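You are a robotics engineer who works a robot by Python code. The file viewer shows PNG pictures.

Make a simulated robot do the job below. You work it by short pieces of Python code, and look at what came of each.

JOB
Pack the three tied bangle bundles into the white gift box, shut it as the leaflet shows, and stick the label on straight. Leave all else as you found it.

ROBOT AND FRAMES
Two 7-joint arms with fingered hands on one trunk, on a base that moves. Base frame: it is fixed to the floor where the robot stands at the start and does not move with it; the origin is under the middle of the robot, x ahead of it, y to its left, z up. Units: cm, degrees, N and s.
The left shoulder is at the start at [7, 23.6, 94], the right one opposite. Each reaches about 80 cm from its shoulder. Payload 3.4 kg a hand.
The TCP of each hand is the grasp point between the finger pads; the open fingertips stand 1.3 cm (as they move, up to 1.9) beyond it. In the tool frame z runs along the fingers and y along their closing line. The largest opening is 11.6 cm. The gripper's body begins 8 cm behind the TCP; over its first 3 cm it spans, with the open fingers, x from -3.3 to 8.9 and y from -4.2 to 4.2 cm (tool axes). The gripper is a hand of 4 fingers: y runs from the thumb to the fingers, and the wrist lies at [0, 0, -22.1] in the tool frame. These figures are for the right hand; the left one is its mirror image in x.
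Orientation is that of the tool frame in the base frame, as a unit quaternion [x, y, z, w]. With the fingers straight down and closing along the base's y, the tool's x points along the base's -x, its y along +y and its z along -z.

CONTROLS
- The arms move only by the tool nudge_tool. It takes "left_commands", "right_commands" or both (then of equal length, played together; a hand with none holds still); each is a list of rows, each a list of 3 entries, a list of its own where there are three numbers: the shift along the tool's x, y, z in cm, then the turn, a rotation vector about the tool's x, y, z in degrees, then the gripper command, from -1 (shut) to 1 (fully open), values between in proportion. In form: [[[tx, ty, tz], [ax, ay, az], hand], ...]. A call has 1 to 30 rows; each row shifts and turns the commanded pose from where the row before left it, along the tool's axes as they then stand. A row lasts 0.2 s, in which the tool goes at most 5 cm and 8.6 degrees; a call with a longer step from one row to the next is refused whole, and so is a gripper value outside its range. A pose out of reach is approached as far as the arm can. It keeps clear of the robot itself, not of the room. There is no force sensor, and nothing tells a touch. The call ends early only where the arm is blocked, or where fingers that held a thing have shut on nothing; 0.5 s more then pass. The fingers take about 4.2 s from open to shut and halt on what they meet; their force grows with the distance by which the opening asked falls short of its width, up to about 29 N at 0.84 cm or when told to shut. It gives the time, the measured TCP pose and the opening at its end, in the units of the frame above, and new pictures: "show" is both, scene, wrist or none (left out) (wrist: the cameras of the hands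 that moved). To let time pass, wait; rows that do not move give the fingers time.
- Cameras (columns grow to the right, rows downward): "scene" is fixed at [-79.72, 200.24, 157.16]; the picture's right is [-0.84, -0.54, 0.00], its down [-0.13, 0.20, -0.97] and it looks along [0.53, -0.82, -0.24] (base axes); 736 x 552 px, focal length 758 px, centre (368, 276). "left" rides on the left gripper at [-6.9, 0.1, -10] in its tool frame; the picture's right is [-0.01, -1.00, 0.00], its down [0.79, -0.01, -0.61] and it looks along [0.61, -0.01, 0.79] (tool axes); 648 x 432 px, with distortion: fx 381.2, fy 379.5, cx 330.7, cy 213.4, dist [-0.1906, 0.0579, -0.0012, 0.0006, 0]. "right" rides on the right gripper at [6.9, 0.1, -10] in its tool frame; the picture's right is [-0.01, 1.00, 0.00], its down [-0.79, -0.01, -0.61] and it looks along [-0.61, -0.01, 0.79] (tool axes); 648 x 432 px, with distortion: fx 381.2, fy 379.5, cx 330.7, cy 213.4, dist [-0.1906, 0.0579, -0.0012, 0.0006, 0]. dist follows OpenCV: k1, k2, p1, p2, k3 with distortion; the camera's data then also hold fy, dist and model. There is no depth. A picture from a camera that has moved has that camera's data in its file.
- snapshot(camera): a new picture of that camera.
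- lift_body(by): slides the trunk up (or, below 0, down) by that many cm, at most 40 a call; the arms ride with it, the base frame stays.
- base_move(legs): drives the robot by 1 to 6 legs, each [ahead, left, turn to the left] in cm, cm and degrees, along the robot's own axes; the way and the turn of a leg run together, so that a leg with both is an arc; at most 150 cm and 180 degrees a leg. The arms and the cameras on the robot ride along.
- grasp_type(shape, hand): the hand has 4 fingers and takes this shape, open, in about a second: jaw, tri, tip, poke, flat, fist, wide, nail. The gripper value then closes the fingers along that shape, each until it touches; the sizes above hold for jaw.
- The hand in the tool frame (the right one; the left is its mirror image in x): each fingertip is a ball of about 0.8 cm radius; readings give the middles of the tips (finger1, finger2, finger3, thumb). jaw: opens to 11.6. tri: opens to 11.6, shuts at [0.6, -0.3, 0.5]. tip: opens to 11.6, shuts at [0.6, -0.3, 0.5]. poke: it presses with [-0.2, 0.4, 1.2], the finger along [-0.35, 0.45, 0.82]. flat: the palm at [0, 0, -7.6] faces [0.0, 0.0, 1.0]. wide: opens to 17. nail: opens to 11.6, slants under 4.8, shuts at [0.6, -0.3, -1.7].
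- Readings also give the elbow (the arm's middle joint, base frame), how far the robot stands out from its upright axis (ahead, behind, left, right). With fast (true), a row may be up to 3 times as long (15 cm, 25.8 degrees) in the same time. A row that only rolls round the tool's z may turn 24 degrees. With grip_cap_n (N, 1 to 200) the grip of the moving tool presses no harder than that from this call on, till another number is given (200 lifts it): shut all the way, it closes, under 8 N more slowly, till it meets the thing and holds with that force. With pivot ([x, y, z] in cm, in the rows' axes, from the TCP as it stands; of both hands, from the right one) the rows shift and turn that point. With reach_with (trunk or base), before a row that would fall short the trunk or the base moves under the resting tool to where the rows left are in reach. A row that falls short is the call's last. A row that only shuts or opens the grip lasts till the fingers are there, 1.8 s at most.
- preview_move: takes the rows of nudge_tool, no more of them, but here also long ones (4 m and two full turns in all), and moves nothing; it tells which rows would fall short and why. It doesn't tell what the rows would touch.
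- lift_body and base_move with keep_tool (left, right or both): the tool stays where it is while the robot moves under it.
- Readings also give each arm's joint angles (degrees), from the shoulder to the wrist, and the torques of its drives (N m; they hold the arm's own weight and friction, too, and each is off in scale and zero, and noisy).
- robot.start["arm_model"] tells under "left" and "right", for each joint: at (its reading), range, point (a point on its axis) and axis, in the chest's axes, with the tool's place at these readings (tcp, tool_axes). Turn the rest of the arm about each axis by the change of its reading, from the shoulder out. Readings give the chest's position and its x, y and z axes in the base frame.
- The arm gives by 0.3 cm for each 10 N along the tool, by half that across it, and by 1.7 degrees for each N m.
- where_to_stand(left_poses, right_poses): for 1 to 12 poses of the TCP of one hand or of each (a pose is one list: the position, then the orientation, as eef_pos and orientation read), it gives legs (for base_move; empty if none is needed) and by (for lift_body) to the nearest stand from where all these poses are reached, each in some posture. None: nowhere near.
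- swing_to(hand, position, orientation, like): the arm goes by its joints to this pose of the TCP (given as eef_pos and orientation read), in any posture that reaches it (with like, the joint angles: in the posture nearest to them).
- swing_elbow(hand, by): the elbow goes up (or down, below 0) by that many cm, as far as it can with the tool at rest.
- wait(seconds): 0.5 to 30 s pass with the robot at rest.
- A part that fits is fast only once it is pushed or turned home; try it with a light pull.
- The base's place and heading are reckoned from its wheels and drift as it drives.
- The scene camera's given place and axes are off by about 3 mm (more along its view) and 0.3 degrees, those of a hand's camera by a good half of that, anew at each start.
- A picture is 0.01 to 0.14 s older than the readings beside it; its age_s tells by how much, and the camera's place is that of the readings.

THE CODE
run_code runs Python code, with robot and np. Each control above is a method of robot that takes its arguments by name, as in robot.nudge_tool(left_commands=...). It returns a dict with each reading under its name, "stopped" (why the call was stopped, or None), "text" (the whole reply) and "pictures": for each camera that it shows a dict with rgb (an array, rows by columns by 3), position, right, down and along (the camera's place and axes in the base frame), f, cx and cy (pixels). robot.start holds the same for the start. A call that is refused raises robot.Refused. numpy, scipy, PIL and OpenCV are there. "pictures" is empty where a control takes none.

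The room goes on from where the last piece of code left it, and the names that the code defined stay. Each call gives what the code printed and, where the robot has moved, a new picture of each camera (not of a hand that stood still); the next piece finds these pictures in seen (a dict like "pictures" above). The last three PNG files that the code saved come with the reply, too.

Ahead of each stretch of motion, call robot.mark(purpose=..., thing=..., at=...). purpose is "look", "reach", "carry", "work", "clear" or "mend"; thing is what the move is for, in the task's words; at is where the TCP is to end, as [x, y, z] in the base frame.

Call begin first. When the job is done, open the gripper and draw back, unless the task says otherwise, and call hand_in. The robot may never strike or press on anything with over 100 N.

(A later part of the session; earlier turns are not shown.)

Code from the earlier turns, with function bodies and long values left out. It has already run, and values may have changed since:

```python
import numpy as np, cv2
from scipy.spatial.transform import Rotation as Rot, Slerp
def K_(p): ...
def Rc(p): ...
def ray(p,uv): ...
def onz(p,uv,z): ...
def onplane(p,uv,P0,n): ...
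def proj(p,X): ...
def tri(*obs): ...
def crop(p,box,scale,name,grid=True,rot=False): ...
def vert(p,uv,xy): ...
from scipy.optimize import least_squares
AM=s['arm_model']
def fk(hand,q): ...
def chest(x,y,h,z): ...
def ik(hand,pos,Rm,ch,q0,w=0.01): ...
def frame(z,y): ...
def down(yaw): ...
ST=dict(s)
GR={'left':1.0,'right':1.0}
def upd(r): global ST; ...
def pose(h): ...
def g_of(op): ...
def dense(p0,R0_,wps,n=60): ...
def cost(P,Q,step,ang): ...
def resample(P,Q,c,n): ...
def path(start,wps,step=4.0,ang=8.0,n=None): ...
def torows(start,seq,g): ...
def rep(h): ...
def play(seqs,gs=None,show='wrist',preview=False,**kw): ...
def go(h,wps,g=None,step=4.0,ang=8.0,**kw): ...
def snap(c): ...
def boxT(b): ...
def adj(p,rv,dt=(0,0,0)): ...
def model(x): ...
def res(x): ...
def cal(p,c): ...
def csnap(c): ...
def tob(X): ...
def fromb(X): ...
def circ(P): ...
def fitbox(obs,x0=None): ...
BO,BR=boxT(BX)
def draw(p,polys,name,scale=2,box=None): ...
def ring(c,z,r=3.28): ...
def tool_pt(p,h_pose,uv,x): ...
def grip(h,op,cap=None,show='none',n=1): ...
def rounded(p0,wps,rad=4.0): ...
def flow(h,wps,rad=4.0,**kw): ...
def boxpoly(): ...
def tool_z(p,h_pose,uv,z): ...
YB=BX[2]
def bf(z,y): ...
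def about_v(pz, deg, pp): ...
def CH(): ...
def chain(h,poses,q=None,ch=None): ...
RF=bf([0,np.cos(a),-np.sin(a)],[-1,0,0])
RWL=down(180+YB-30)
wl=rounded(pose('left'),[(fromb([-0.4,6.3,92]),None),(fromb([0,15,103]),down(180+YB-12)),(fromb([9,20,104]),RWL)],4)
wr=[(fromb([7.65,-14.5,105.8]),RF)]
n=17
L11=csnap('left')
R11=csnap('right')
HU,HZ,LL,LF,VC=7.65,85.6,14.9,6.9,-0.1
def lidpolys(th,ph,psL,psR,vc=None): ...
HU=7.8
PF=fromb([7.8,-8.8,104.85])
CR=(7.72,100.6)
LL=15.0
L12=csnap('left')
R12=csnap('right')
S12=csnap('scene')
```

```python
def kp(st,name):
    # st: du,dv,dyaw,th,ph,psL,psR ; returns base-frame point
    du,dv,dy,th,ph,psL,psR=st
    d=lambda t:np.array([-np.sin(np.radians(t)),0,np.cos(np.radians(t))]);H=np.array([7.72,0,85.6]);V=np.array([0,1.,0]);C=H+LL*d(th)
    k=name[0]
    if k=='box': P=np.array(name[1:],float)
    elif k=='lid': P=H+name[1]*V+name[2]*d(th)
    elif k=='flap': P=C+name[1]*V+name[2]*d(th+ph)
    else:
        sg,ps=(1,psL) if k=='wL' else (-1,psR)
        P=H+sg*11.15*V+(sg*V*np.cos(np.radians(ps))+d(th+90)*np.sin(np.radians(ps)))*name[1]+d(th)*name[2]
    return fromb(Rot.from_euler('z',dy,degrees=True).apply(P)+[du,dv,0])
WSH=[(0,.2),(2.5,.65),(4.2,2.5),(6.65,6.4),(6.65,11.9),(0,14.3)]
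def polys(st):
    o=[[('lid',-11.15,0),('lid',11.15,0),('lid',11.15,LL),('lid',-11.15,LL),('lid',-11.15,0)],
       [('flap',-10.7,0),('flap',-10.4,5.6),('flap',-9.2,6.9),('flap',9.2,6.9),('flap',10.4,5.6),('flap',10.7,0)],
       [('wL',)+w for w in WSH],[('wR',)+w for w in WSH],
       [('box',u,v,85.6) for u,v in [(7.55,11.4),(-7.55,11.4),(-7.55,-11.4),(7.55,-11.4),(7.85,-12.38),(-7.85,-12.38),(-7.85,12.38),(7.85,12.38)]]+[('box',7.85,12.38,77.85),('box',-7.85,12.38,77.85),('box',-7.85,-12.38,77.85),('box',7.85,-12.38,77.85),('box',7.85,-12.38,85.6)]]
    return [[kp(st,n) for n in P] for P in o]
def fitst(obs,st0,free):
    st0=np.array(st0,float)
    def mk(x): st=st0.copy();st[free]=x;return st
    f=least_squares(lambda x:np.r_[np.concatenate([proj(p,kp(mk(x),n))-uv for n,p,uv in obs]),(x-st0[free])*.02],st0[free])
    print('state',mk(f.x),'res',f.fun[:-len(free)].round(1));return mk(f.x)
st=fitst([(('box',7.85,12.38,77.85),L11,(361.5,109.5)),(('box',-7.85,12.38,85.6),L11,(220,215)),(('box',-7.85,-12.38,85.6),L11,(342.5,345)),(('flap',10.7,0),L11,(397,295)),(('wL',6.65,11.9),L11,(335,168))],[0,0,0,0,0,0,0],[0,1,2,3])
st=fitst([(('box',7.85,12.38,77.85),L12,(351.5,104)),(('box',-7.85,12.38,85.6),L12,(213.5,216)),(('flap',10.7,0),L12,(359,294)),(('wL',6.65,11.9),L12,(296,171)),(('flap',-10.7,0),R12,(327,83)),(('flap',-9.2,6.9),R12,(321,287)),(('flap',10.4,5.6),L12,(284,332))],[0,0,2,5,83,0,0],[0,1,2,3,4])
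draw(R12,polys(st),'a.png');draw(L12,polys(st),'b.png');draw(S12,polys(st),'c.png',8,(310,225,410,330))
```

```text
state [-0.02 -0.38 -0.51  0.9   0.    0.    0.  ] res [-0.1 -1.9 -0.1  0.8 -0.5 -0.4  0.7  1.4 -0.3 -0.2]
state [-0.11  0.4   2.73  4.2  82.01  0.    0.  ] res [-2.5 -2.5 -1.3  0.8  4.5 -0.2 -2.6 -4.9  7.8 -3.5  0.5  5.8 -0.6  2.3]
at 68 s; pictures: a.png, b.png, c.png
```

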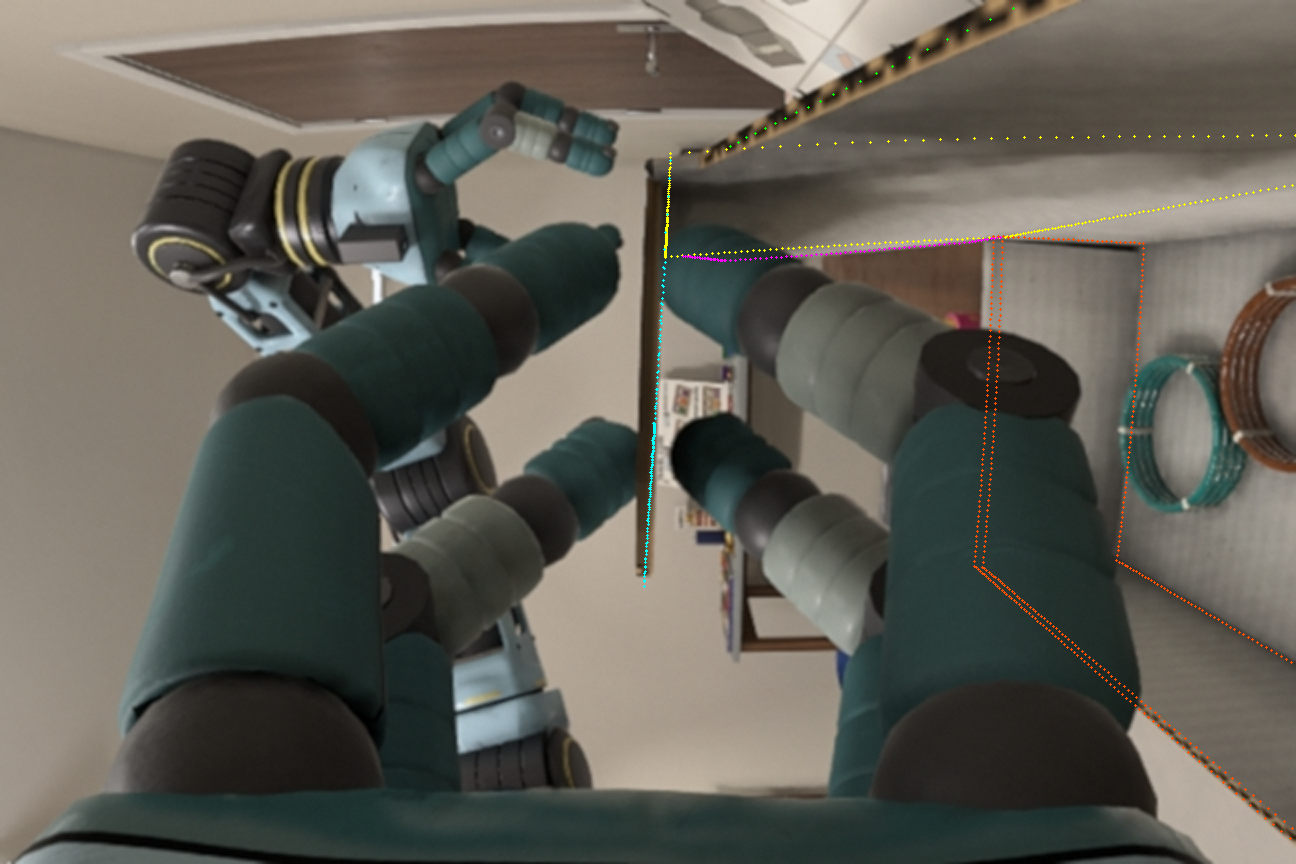

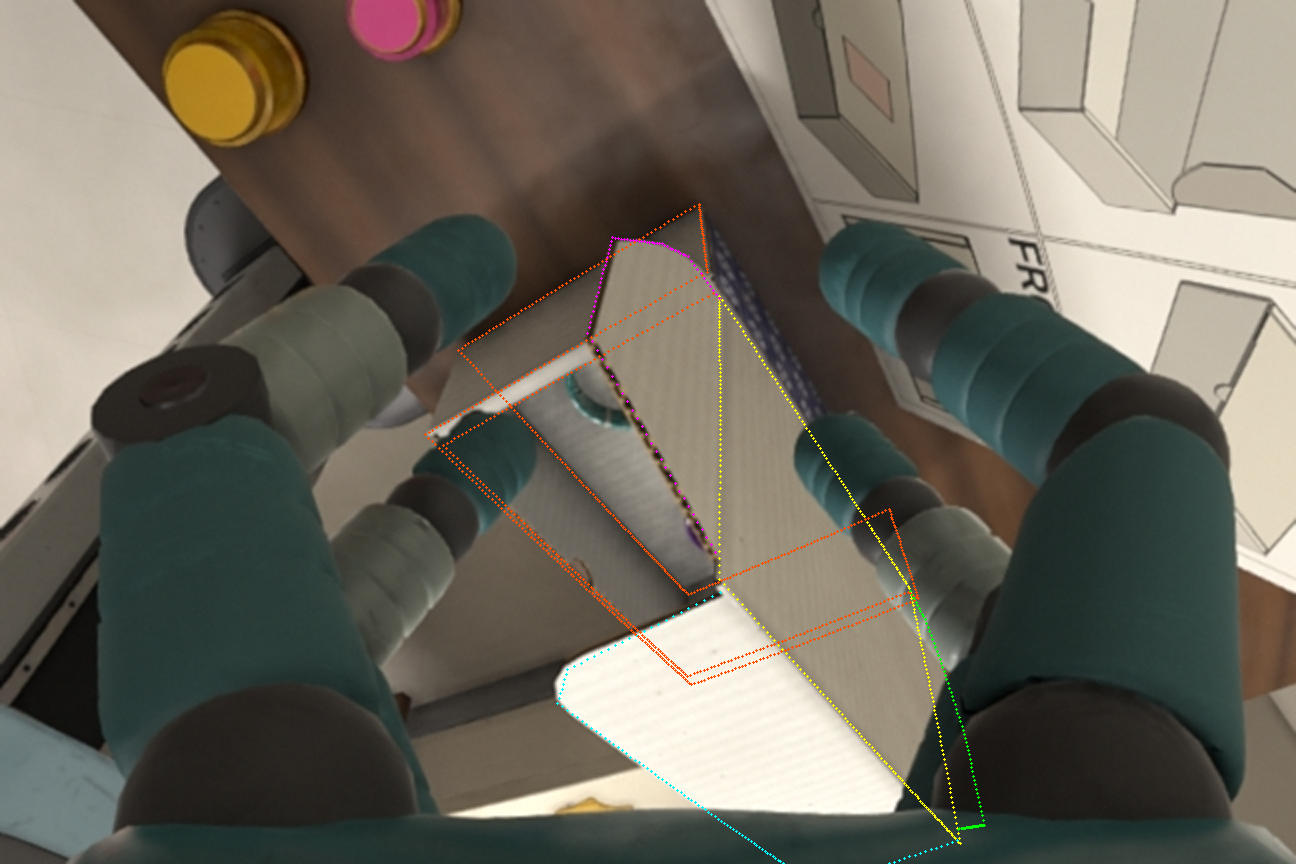

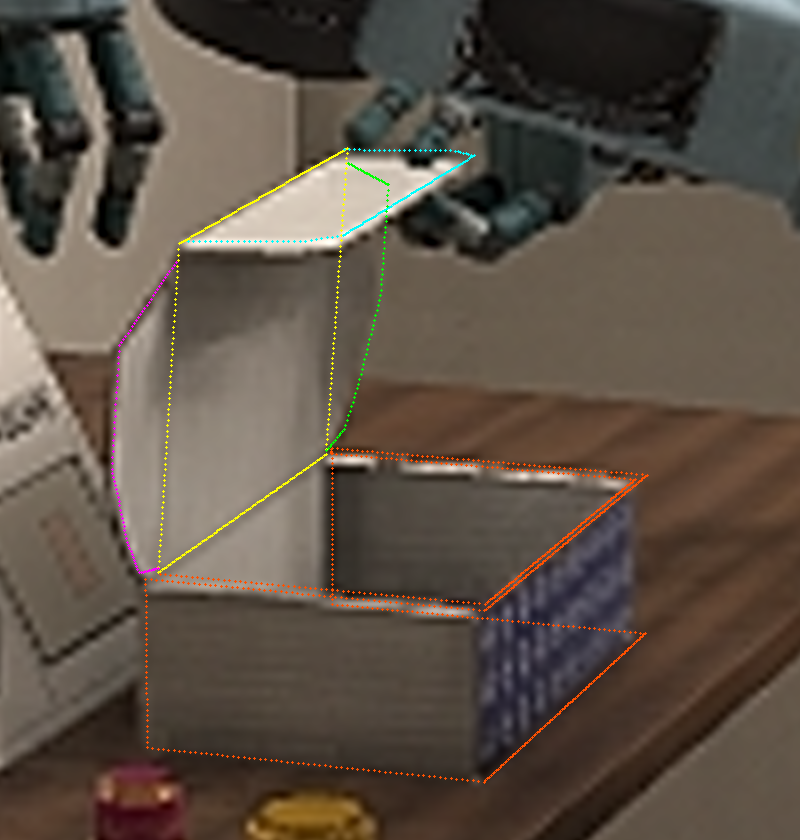

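```python
p90=pose('right');seq=[]
for t in np.linspace(0,1,9)[1:]:
    d_=45*t;p,R=about_v((7.0,100.55),d_,p90)
    e=np.array([-np.sin(np.radians(90+d_)),0,np.cos(np.radians(90+d_))])
    seq.append((p+BR@(e*0.5*t+np.array([0.4*t,0,-0.15*min(1,3*t)])),R))
r=play({'right':seq})
L13=csnap('left');R13=csnap('right');S13=csnap('scene')
st=np.array([-0.1,0.2,2.7,3,128,0,0])
draw(R13,polys(st),'a.png');draw(L13,polys(st),'b.png')
```

```text
right pos [ 72.07 -31.42  97.6 ] z [0.12 0.94 0.31] y [ 0.7   0.14 -0.7 ] open 0.62 q [34.2, 67.4, -60.3, 98.9, 16.4, 55.2, -172.8] elb [46.57, -69.09, 102.0]
   err [ 0.13  0.11 -0.01] 0.43 rows 8 t 69.9
at 70 s; pictures: scene, right, a.png, b.png
```

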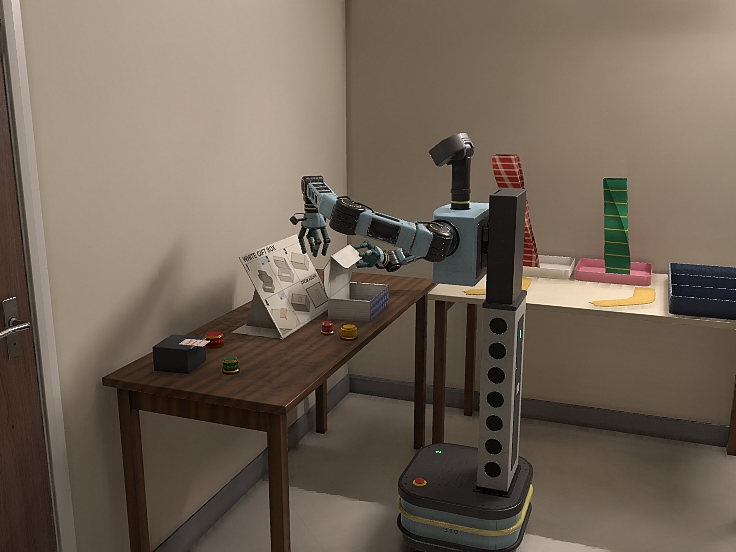

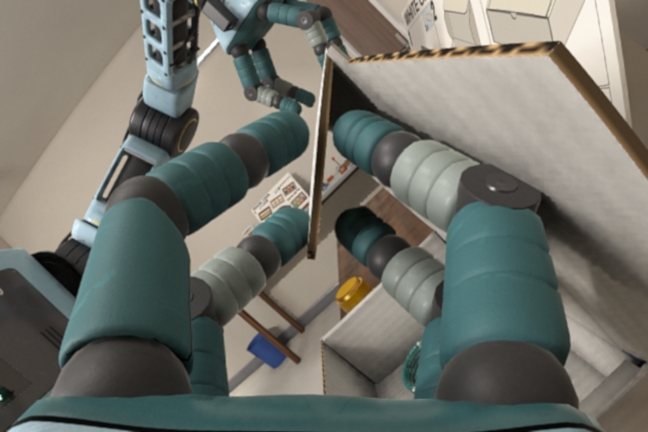

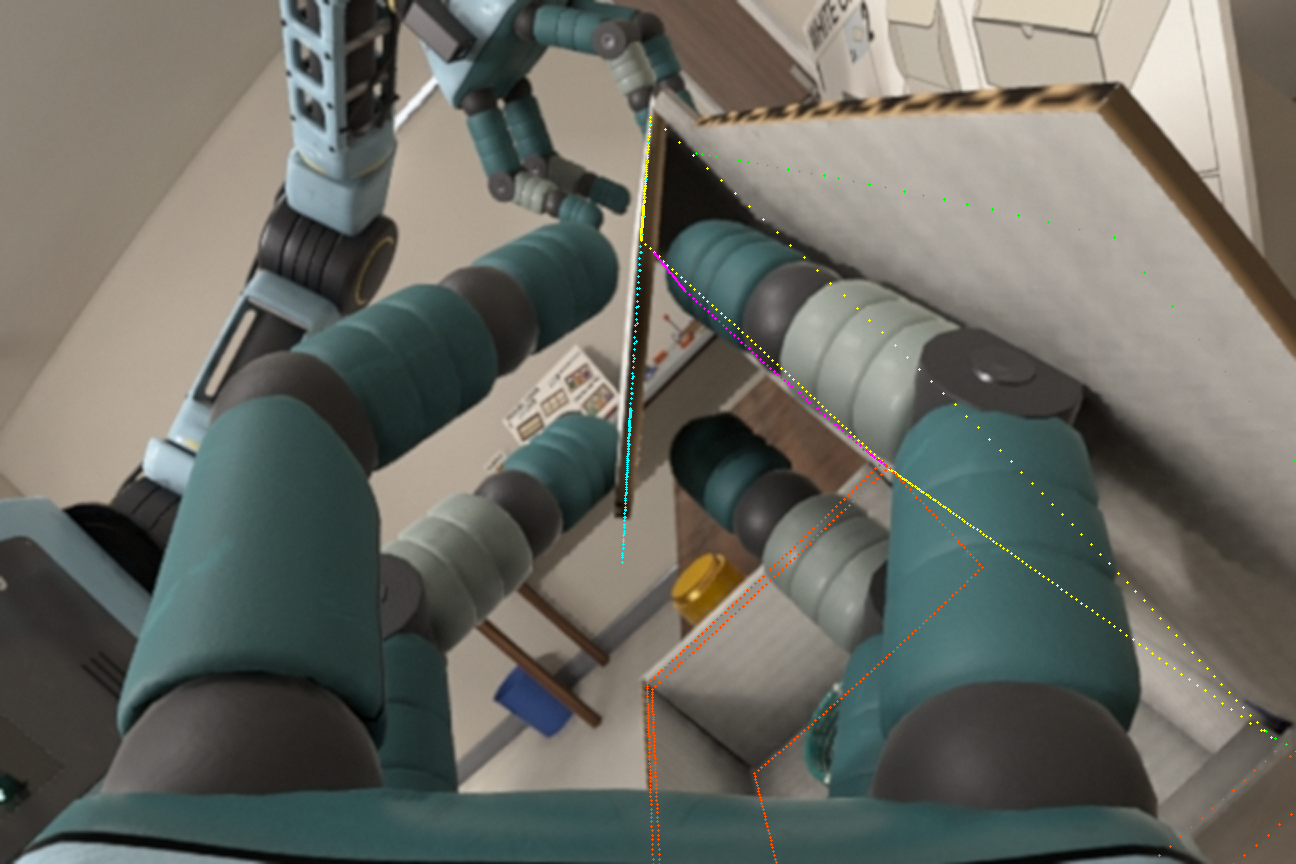

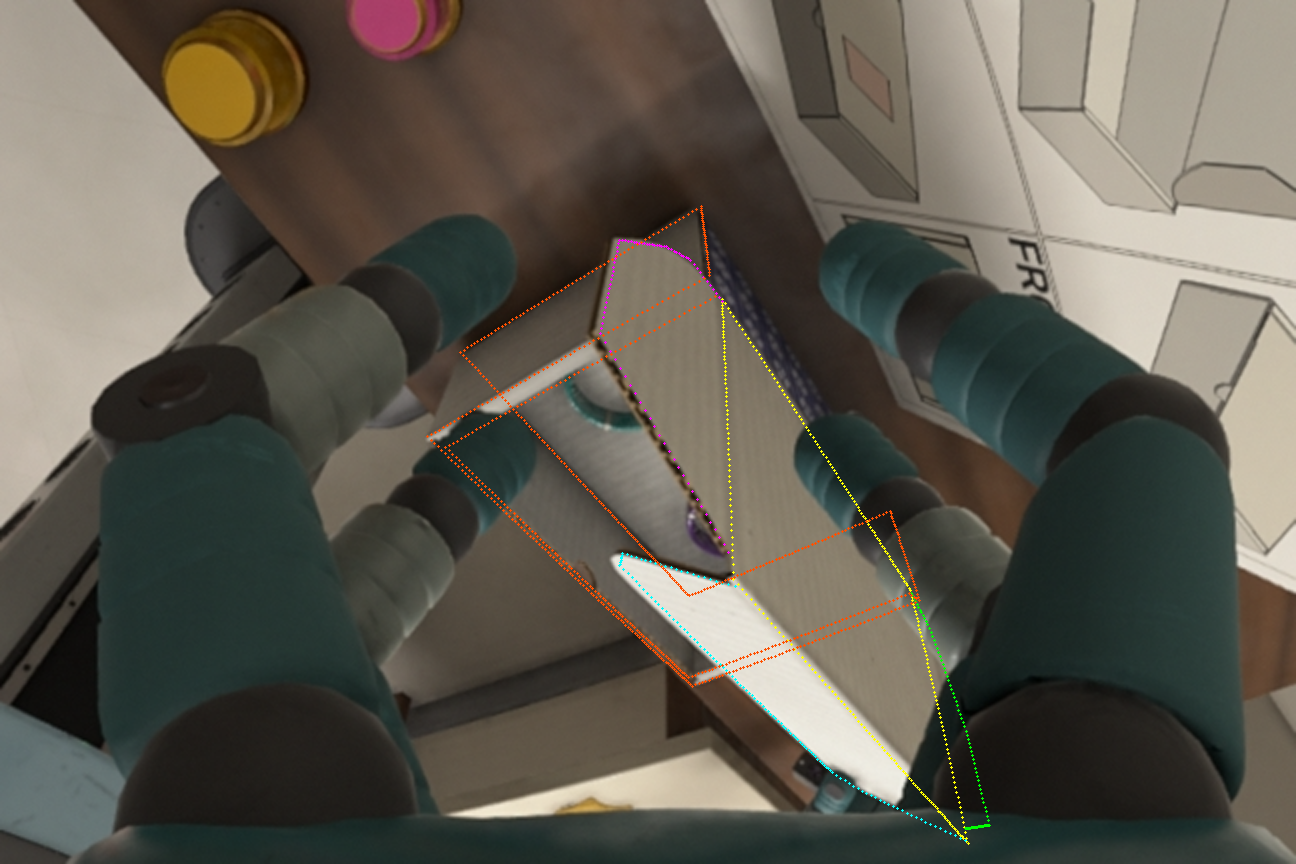

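```python
robot.mark(purpose='clear',thing='front flap of the gift box lid',at=fromb([9.5,-20,104]).round(1).tolist())
p135=pose('right')
seq=[about_v((7.3,100.5),-d_,p135) for d_ in (7,14,21,27)]
g=[GR['right']]*2+[g_of(1.5)]*2
p,R=seq[-1]
s2=path(seq[-1],[(p+BR@[0,-4.6,0],R)],step=1.6);g+=[g_of(1.5)]*len(s2)
RWR=down(180+YB+2.7+30);RWL=down(180+YB+2.7-30)
mid=Slerp([0,1],Rot.from_matrix([R,RWR]))(0.45).as_matrix()
s3=path(s2[-1],rounded(s2[-1],[(fromb([3.8,-18,104]),mid),(fromb([9.5,-20,104]),RWR)],3));g+=[g_of(1.5)]*4+[g_of(4.6)]*(len(s3)-4)
r=play({'right':seq+s2+s3},{'right':g})
L14=csnap('left');R14=csnap('right');S14=csnap('scene')
st=np.array([-0.1,0.2,2.7,1,100,0,0])
draw(R14,polys(st),'a.png');draw(L14,polys(st),'b.png');draw(S14,polys(st),'c.png',8,(310,225,410,330))
```

```text
right pos [ 79.27 -41.72 104.1 ] z [-0. -0. -1.] y [-0.72 -0.7   0.  ] open 4.51 q [91.7, 43.8, -65.5, 78.9, -93.9, 115.5, 1.8] elb [57.81, -59.49, 113.51]
   err [ 0.09 -0.19  0.1 ] 0.33 rows 21 t 74.7
at 75 s; pictures: scene, right, a.png, b.png, c.png
```

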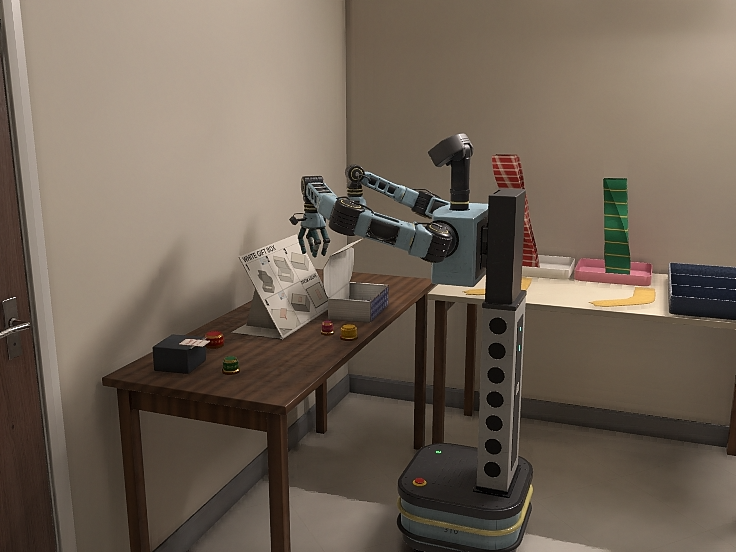

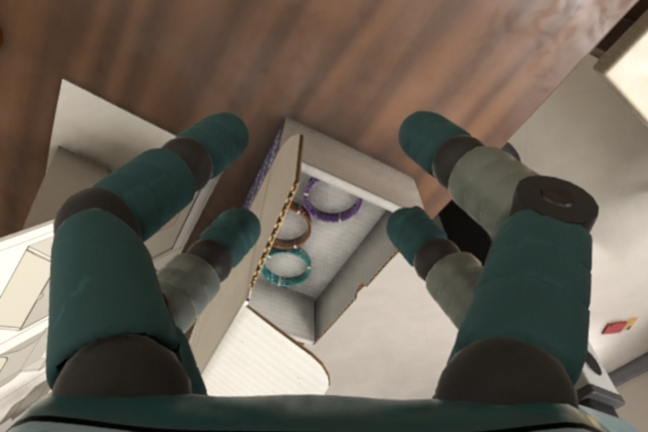

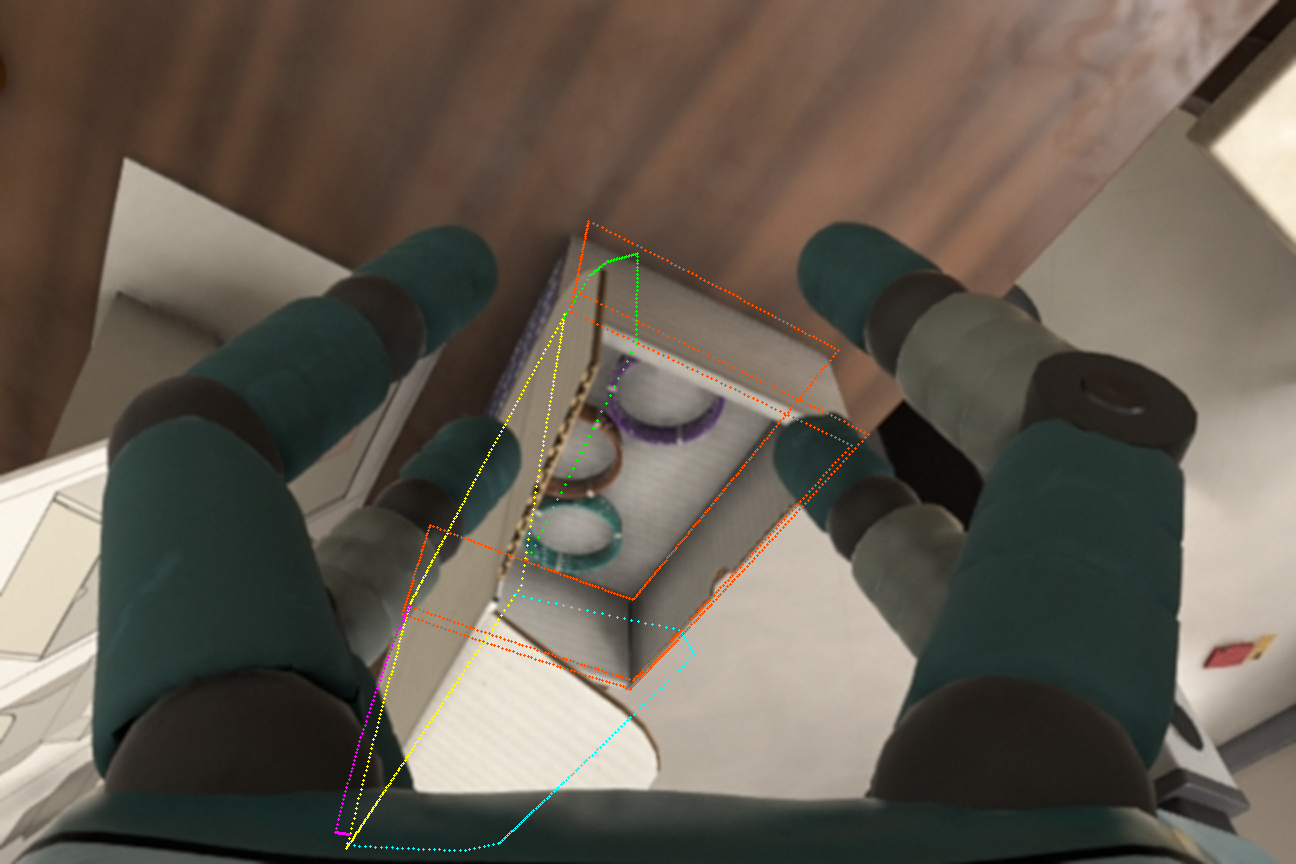

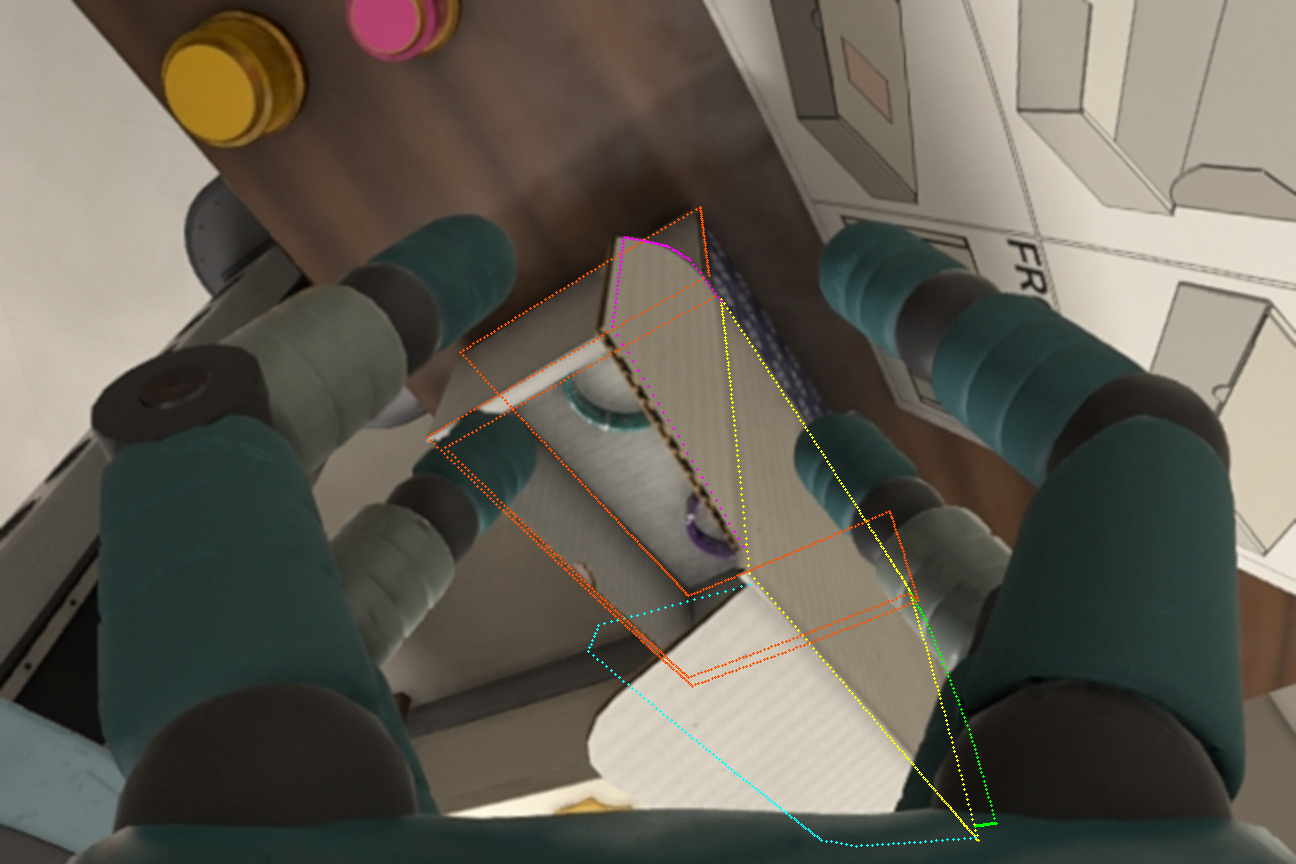

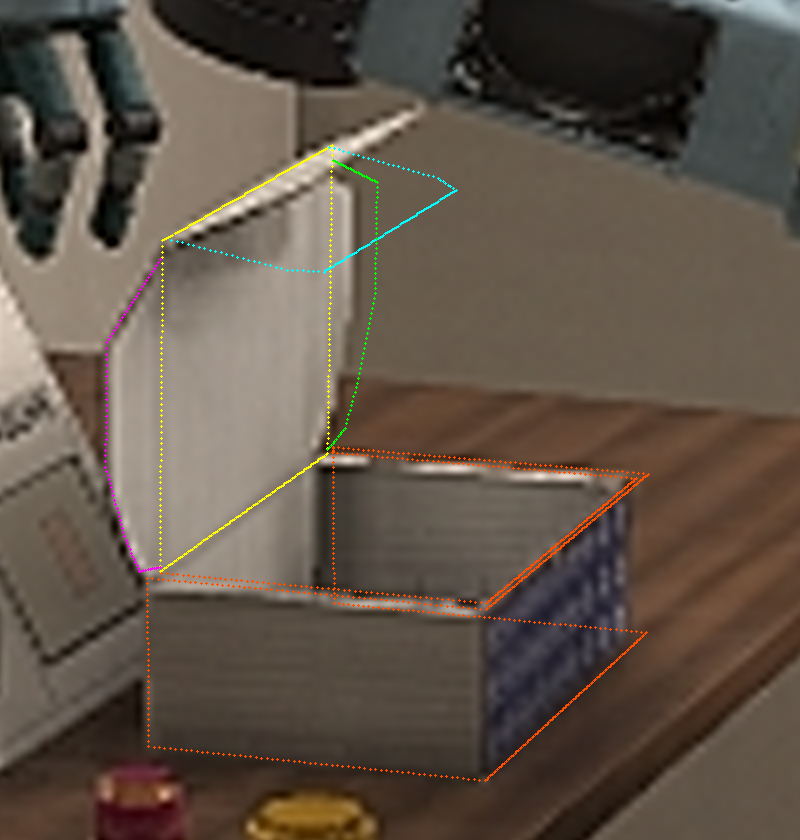

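```python
crop(L14,(195,90,435,400),4,'a.png');crop(R14,(215,105,445,400),4,'b.png')
```

```text
at 75 s; pictures: a.png, b.png
```

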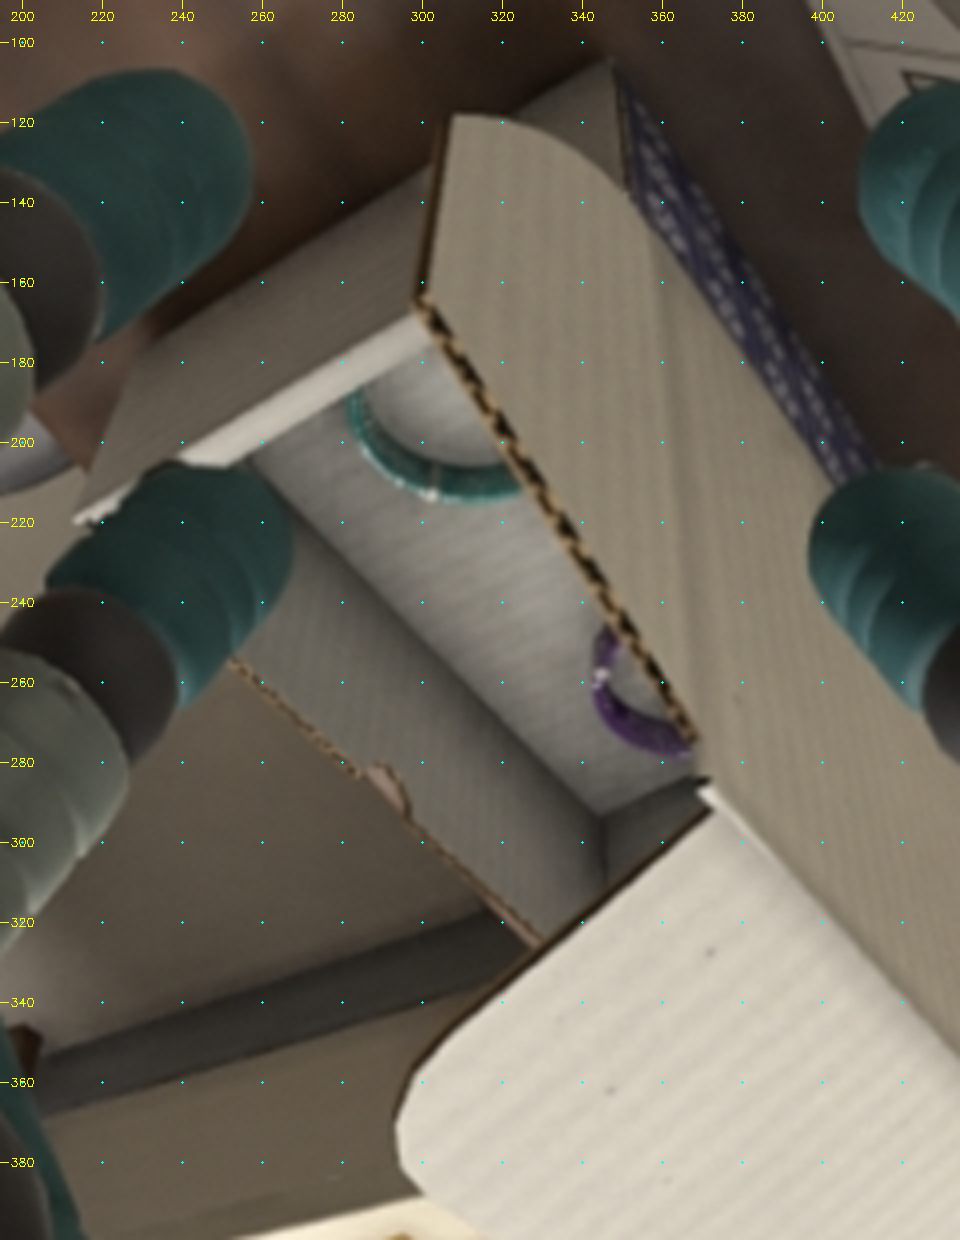

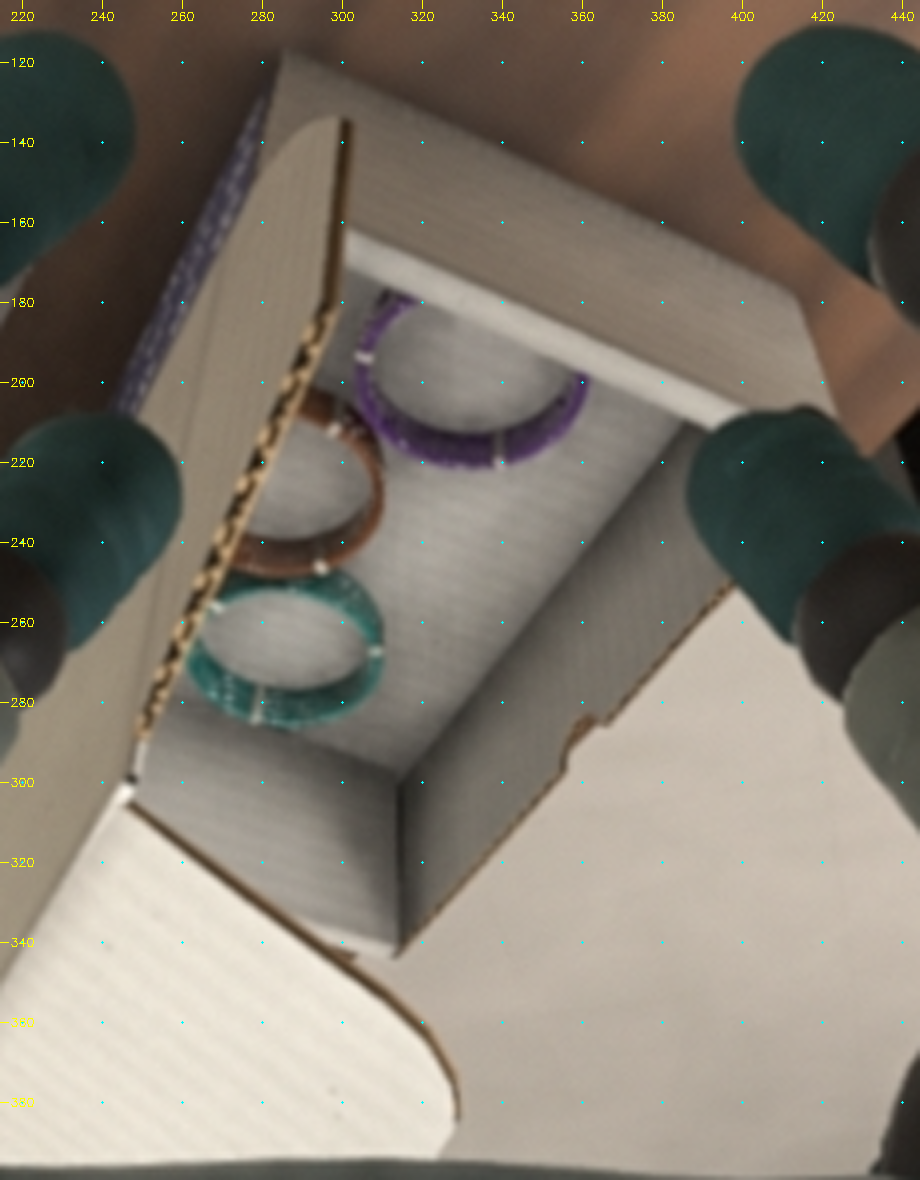

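```python
oL=[(('box',7.85,12.38,77.85),L14,(347.5,104.5)),(('box',-7.85,12.38,85.6),L14,(212.5,219.5)),(('box',-7.85,12.38,77.85),L14,(228.5,178)),(('box',-7.7,1.12,85.6),L14,(284.5,283)),(('box',-7.7,-1.12,85.6),L14,(296.5,294)),(('box',-7.55,-11.4,78.15),L14,(345,293)),(('lid',11.1,15),L14,(370,286.5)),(('wL',6.65,11.9),L14,(299.5,164)),(('wL',6.65,6.4),L14,(305.5,118.5)),(('flap',10.4,5.6),L14,(299,356))]
oR=[(('box',7.85,-12.38,77.85),R14,(285.5,117)),(('box',-7.85,-12.38,77.85),R14,(413.5,178.5)),(('box',-7.85,12.38,85.6),R14,(313.5,344)),(('box',-7.7,1.12,85.6),R14,(355,297.5)),(('box',-7.7,-1.12,85.6),R14,(366,285.5)),(('box',-7.55,11.4,78.15),R14,(314.5,298)),(('lid',-11.1,15),R14,(247.5,301.5)),(('wR',6.65,11.9),R14,(297,181)),(('wR',6.65,6.4),R14,(301,134)),(('flap',-10.4,5.6),R14,(320,361))]
s0=[0,0,4,1,62,0,0]
stL=fitst(oL,s0,[0,1,2,3,4,5]);stR=fitst(oR,s0,[0,1,2,3,4,6]);st=fitst(oL+oR,s0,[0,1,2,3,4,5,6])
print(tob(tri((L14,(284.5,283)),(R14,(355,297.5)))[0]),tob(tri((L14,(296.5,294)),(R14,(366,285.5)))[0]),tob(tri((L14,(212.5,219.5)),(R14,(313.5,344)))[0]))
```

```text
state [-0.07  0.22  3.71  0.92 66.69  0.39  0.  ] res [-0.2 -1.8  0.1  0.1  0.7 -0.8  0.3  2.   0.4  2.  -1.   1.5  1.1 -0.6 -0.5 -0.4  0.5  0.2 -1.2  0.5]
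state [ 0.02  1.01  4.08  0.92 67.34  0.   -0.76] res [-0.1 -0.8 -1.3 -1.5 -0.1  2.5 -0.   1.4 -1.   2.1  1.4  1.3 -1.6 -1.3 -0.1 -0.6  0.5  0.   2.1  1. ]
state [ 0.08  0.57  4.04  0.76 63.84  0.83 -0.8 ] res [-1.5 -5.3 -1.2 -2.3 -0.4 -3.  -0.2  0.   0.   0.1 -0.7 -0.2 -0.1 -5.6 -4.3 -6.3 -2.7 -4.8 -1.5  0.5  1.7 -4.6  0.8 -4.5  1.1  0.8  1.7 -0.8  0.9 -0.3  2.5
 -0.5  0.2 -6.1  2.7 -7.5  3.1 -5.9  2.5  1.6]
[-7.54  1.26 85.73] [-7.47 -1.03 85.64] [-8.45 12.19 85.73]
at 75 s; pictures: none, as the robot has not moved
```

```python
PIT=np.radians(54)
def wingpose(st,sg,psi,th,back=0.0,rs=(4.05,7.5),dw=0.0):
    q=np.array(st,float);q[3]=th;q[5]=q[6]=psi;nm='wL' if sg>0 else 'wR'
    O=kp(q,(nm,0,0));er=kp(q,(nm,1,0))-O;es=kp(q,(nm,0,1))-O;ev=kp(q,('lid',1,0))-kp(q,('lid',0,0))
    z=-(np.cos(PIT)*er+np.sin(PIT)*es);y=-sg*np.cross(er,es)
    return O+rs[0]*er+rs[1]*es-z*(0.5+back)+ev*sg*dw,frame(z,y)
SS={'left':(stL,1),'right':(stR,-1)}
for h,(s_,sg) in SS.items():
    ps=[wingpose(s_,sg,0,0.9,7),wingpose(s_,sg,0,0.9)]+[wingpose(s_,sg,p_,1) for p_ in (25,50,75,98)]+[wingpose(s_,sg,98,t) for t in (13,26,39)]+[wingpose(s_,sg,92,39,6)]
    print(ps[1][1][:,1]@BR)
    chain(h,ps);SS[h]=(s_,sg,ps)
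play({h:SS[h][2][:-1] for h in SS},preview=True);
```

```text
[-1.   -0.06 -0.02]
   left [ 6.16 20.28 99.17] [ 97.  56. -90. 100. -61.  69.  44.] 0.0 elb [-19.  52. 114.] wr [  5.  33. 117.]
   left [ 6.51 16.18 93.5 ] [ 92.  50. -93. 100. -66.  60.  46.] 0.0 elb [-16.  50. 112.] wr [  5.  29. 111.]
   left [ 4.69 15.65 93.47] [ 94.  57. -95. 118. -90.  51.  91.] 0.0 elb [-19.  52. 113.] wr [ -2.  27. 111.]
   left [ 3.28 14.41 93.45] [  93.   52.  -93.  129. -117.   62.  138.] 0.0 elb [-17.  51. 112.] wr [ -8.  22. 111.]
   left [ 2.52 12.69 93.43] [  89.   38.  -90.  129. -128.   84.  172.] 0.0 elb [-13.  46. 111.] wr [-11.  15. 111.]
   left [ 2.53 10.96 93.43] [  58.   18.  -65.  119. -153.  115.  172.] 1.35 elb [-13.  37.  99.] wr [-10.   9. 111.]
   left [ 1.   10.86 92.33] [  56.   20.  -69.  125. -164.  115.  172.] 2.88 elb [-14.  38.  97.] wr [-13.   9. 109.]
   left [-0.36 10.77 90.82] [  60.   23.  -74.  130. -164.  114.  172.] 8.55 elb [-13.  39.  99.] wr [-15.  10. 109.]
   left [-1.34 10.71 89.04] [  65.   27.  -78.  133. -164.  111.  172.] 14.5 elb [-13.  41. 101.] wr [-16.  11. 109.]
   left [-7.18 10.66 90.57] [  67.   28.  -80.  144. -164.  115.  172.] 13.99 elb [-13.  42. 102.] wr [-21.  13. 109.]
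[-1.   -0.07 -0.02]
   right [  8.91 -18.01  99.17] [ 75.  55. -57.  77. -69.  96.  20.] 0.0 elb [-19. -37. 108.] wr [ 10. -31. 117.]
   right [  8.7 -13.9  93.5] [ 68.  54. -59.  83. -71.  87.  22.] 0.0 elb [-19. -37. 106.] wr [  9. -27. 111.]
   right [  6.83 -13.63  93.47] [ 63.  68. -59. 105. -77.  68.  52.] 0.0 elb [-25. -40. 107.] wr [  2. -26. 111.]
   right [  5.26 -12.59  93.45] [ 61.  74. -59. 123. -97.  60.  93.] 0.0 elb [-27. -42. 108.] wr [ -4. -22. 111.]
   right [  4.28 -10.99  93.43] [  60.   68.  -60.  134. -122.   72.  135.] 0.0 elb [-25. -40. 107.] wr [ -8. -15. 111.]
   right [ 4.05 -9.27 93.43] [  63.   53.  -64.  133. -135.   95.  163.] 0.0 elb [-19. -36. 104.] wr [ -9.  -8. 111.]
   right [ 2.52 -9.38 92.33] [  56.   58.  -69.  143. -155.   89.  171.] 0.0 elb [-22. -38. 103.] wr [-14.  -9. 107.]
   right [ 1.16 -9.48 90.82] [  54.   62.  -70.  144. -164.   84.  172.] 4.66 elb [-24. -39. 103.] wr [-15. -10. 105.]
   right [ 0.18 -9.55 89.04] [  55.   67.  -70.  144. -164.   76.  172.] 11.17 elb [-25. -40. 105.] wr [-14. -12. 106.]
   right [ -5.61 -10.29  90.57] [  66.   64.  -83.  144. -164.   78.  172.] 13.67 elb [-23. -39. 106.] wr [-15. -10. 105.]
9 rows; left hand would fall short: row 6, 7, 8, 9 (row 6: joint 6, 7 at its end (1 is at the shoulder); short by 0.3 cm and 3.0 degrees; another posture of the arm reaches the last pose; with reach_with the robot looks for a place from which the rows are in reach)
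right hand would fall short: row 8, 9 (row 8: joint 4, 7 at its end (1 is at the shoulder); short by 1.8 cm and 11.0 degrees; another posture of the arm reaches the last pose; with reach_with the robot looks for a place from which the rows are in reach)
left fingertips at the last pose, as now bent (base frame): [[63.4, -16.7, 87.2], [64.3, -16.0, 90.8], [62.0, -10.3, 90.3], [61.1, -11.0, 86.8]]
right fingertips at the last pose, as now bent (base frame): [[67.3, -29.9, 87.2], [68.3, -30.2, 90.9], [69.4, -36.3, 90.3], [68.3, -36.1, 86.7]]
at 75 s; pictures: scene
```

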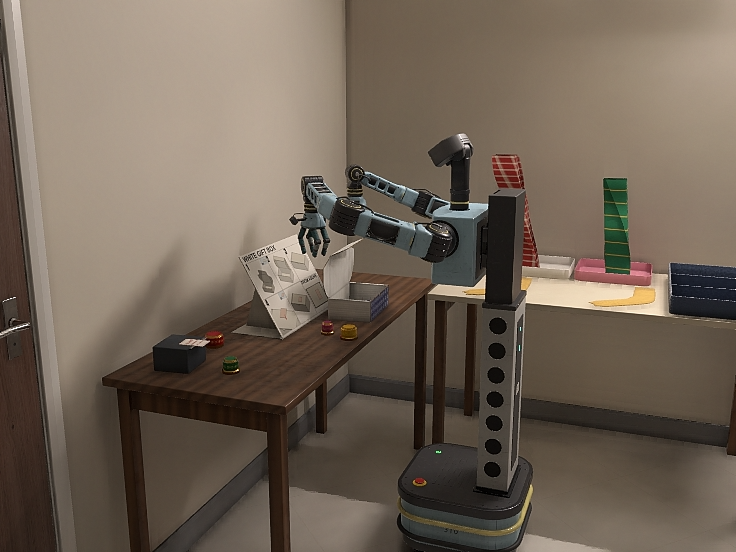

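```python
FL=np.diag([-1.,-1,1])
def margin(h,q):
    rg=np.array(AM[h]['range']);return np.minimum(q-rg[:,0],rg[:,1]-q)
def test(h,flip,ch):
    s_,sg=SS[h][:2]
    ps=[wingpose(s_,sg,0,0.9,7),wingpose(s_,sg,0,0.9)]+[wingpose(s_,sg,p_,1) for p_ in (25,50,75,98)]+[wingpose(s_,sg,98,t) for t in (13,26,39)]+[wingpose(s_,sg,90,39,4)]
    q=np.array(ST[h+'_joint angles']);q[6]=-130 if flip else 40;E=0;M=np.full(7,999.);j6=999
    for p,R in ps:
        q,e,pts=ik(h,p,R@FL if flip else R,ch,q);E=max(E,e);M=np.minimum(M,margin(h,q));j6=min(j6,abs(q[5]))
    return round(E,1),M[3:].round(),round(j6)
print(tob(ST['chest position']))
for flip in (1,0):
  for (u,v) in [(-43.5,7.4),(-51,1)]:
    for zc in (104,112,120,128):
        B=fromb([u,v,0]);ch=chest(B[0],B[1],11.3,zc)
        print(flip,u,v,zc,test('left',flip,ch),test('right',flip,ch))
```

```text
[-43.07   7.58 111.65]
1 -43.5 7.4 104 (np.float64(0.0), array([ 3., 21.,  0., 40.]), 61) (np.float64(8.4), array([ 0.,  0.,  8., 18.]), 72)
1 -43.5 7.4 112 (np.float64(0.0), array([11.,  7.,  0., 36.]), 52) (np.float64(6.1), array([ 0.,  0.,  4., 13.]), 61)
1 -43.5 7.4 120 (np.float64(0.0), array([18.,  0.,  0., 32.]), 45) (np.float64(8.0), array([6., 0., 3., 7.]), 51)
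1 -43.5 7.4 128 (np.float64(1.0), array([26.,  0.,  2., 26.]), 39) (np.float64(10.7), array([19.,  0.,  6.,  0.]), 45)
1 -51 1 104 (np.float64(0.0), array([ 2.,  0., 11., 23.]), 64) (np.float64(0.1), array([ 0.,  0.,  9., 10.]), 78)
1 -51 1 112 (np.float64(0.0), array([10.,  0., 12., 20.]), 55) (np.float64(2.2), array([ 9.,  0., 17.,  8.]), 70)
1 -51 1 120 (np.float64(1.2), array([23.,  0., 11., 14.]), 46) (np.float64(4.8), array([21.,  0., 19.,  4.]), 62)
1 -51 1 128 (np.float64(3.9), array([36.,  0., 13.,  7.]), 38) (np.float64(7.3), array([36.,  0., 20.,  0.]), 57)
0 -43.5 7.4 104 (np.float64(10.8), array([0., 0., 0., 0.]), 60) (np.float64(11.0), array([0., 0., 9., 0.]), 72)
0 -43.5 7.4 112 (np.float64(14.6), array([3., 0., 0., 0.]), 52) (np.float64(12.4), array([ 0.,  0., 18.,  0.]), 60)
0 -43.5 7.4 120 (np.float64(18.2), array([11.,  0.,  6.,  0.]), 44) (np.float64(15.1), array([ 5.,  0., 26.,  0.]), 13)
0 -43.5 7.4 128 (np.float64(21.2), array([22.,  0., 18.,  0.]), 38) (np.float64(18.4), array([18.,  0., 34.,  0.]), 0)
0 -51 1 104 (np.float64(8.3), array([0., 0., 8., 0.]), 63) (np.float64(6.7), array([0., 0., 9., 0.]), 78)
0 -51 1 112 (np.float64(12.1), array([ 5.,  0., 14.,  0.]), 55) (np.float64(10.5), array([ 5.,  0., 17.,  0.]), 70)
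0 -51 1 120 (np.float64(15.5), array([14.,  0., 23.,  0.]), 46) (np.float64(13.9), array([14.,  0., 24.,  0.]), 62)
0 -51 1 128 (np.float64(18.5), array([26.,  0., 31.,  0.]), 38) (np.float64(16.9), array([26.,  0., 30.,  0.]), 54)
at 75 s; pictures: none, as the robot has not moved
```

```python
RS=(4.45,8.3)
robot.mark(purpose='reach',thing='side wings of the gift box lid',at=wingpose(stL,1,0,0.9,rs=RS)[0].round(1).tolist())
seqs={}
for h,(s_,sg,_) in SS.items():
    a1=wingpose(s_,sg,0,0.9,7.5,rs=RS);a2=wingpose(s_,sg,0,0.9,0,rs=RS)
    seqs[h]=path(pose(h),[a1],n=7)+path(a1,[a2],n=5)
g=[g_of(3.0)]*7+[g_of(1.6)]*5
r=play(seqs,{'left':g,'right':g},grip_cap_n=200)
L15=csnap('left');R15=csnap('right')
draw(L15,polys(stL),'a.png');draw(R15,polys(stR),'b.png')
```

```text
left pos [68.6  -6.31 94.26] z [ 0.16 -0.57 -0.81] y [-0.97 -0.26 -0.01] open 1.58 q [88.7, 52.1, -88.5, 101.2, -67.7, 61.9, 46.8] elb [38.65, 22.59, 111.78]
   err [-0.26  0.   -0.04] 0.29 rows 12 t 77.7
right pos [ 77.23 -35.95  94.27] z [-0.14  0.57 -0.81] y [-0.96 -0.27 -0.02] open 1.66 q [72.0, 55.2, -64.3, 83.8, -68.7, 85.1, 21.6] elb [54.3, -64.02, 107.81]
   err [-0.04  0.15 -0.03] 0.47 rows 12 t 77.7
at 78 s; pictures: scene, right, left, a.png, b.png
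```

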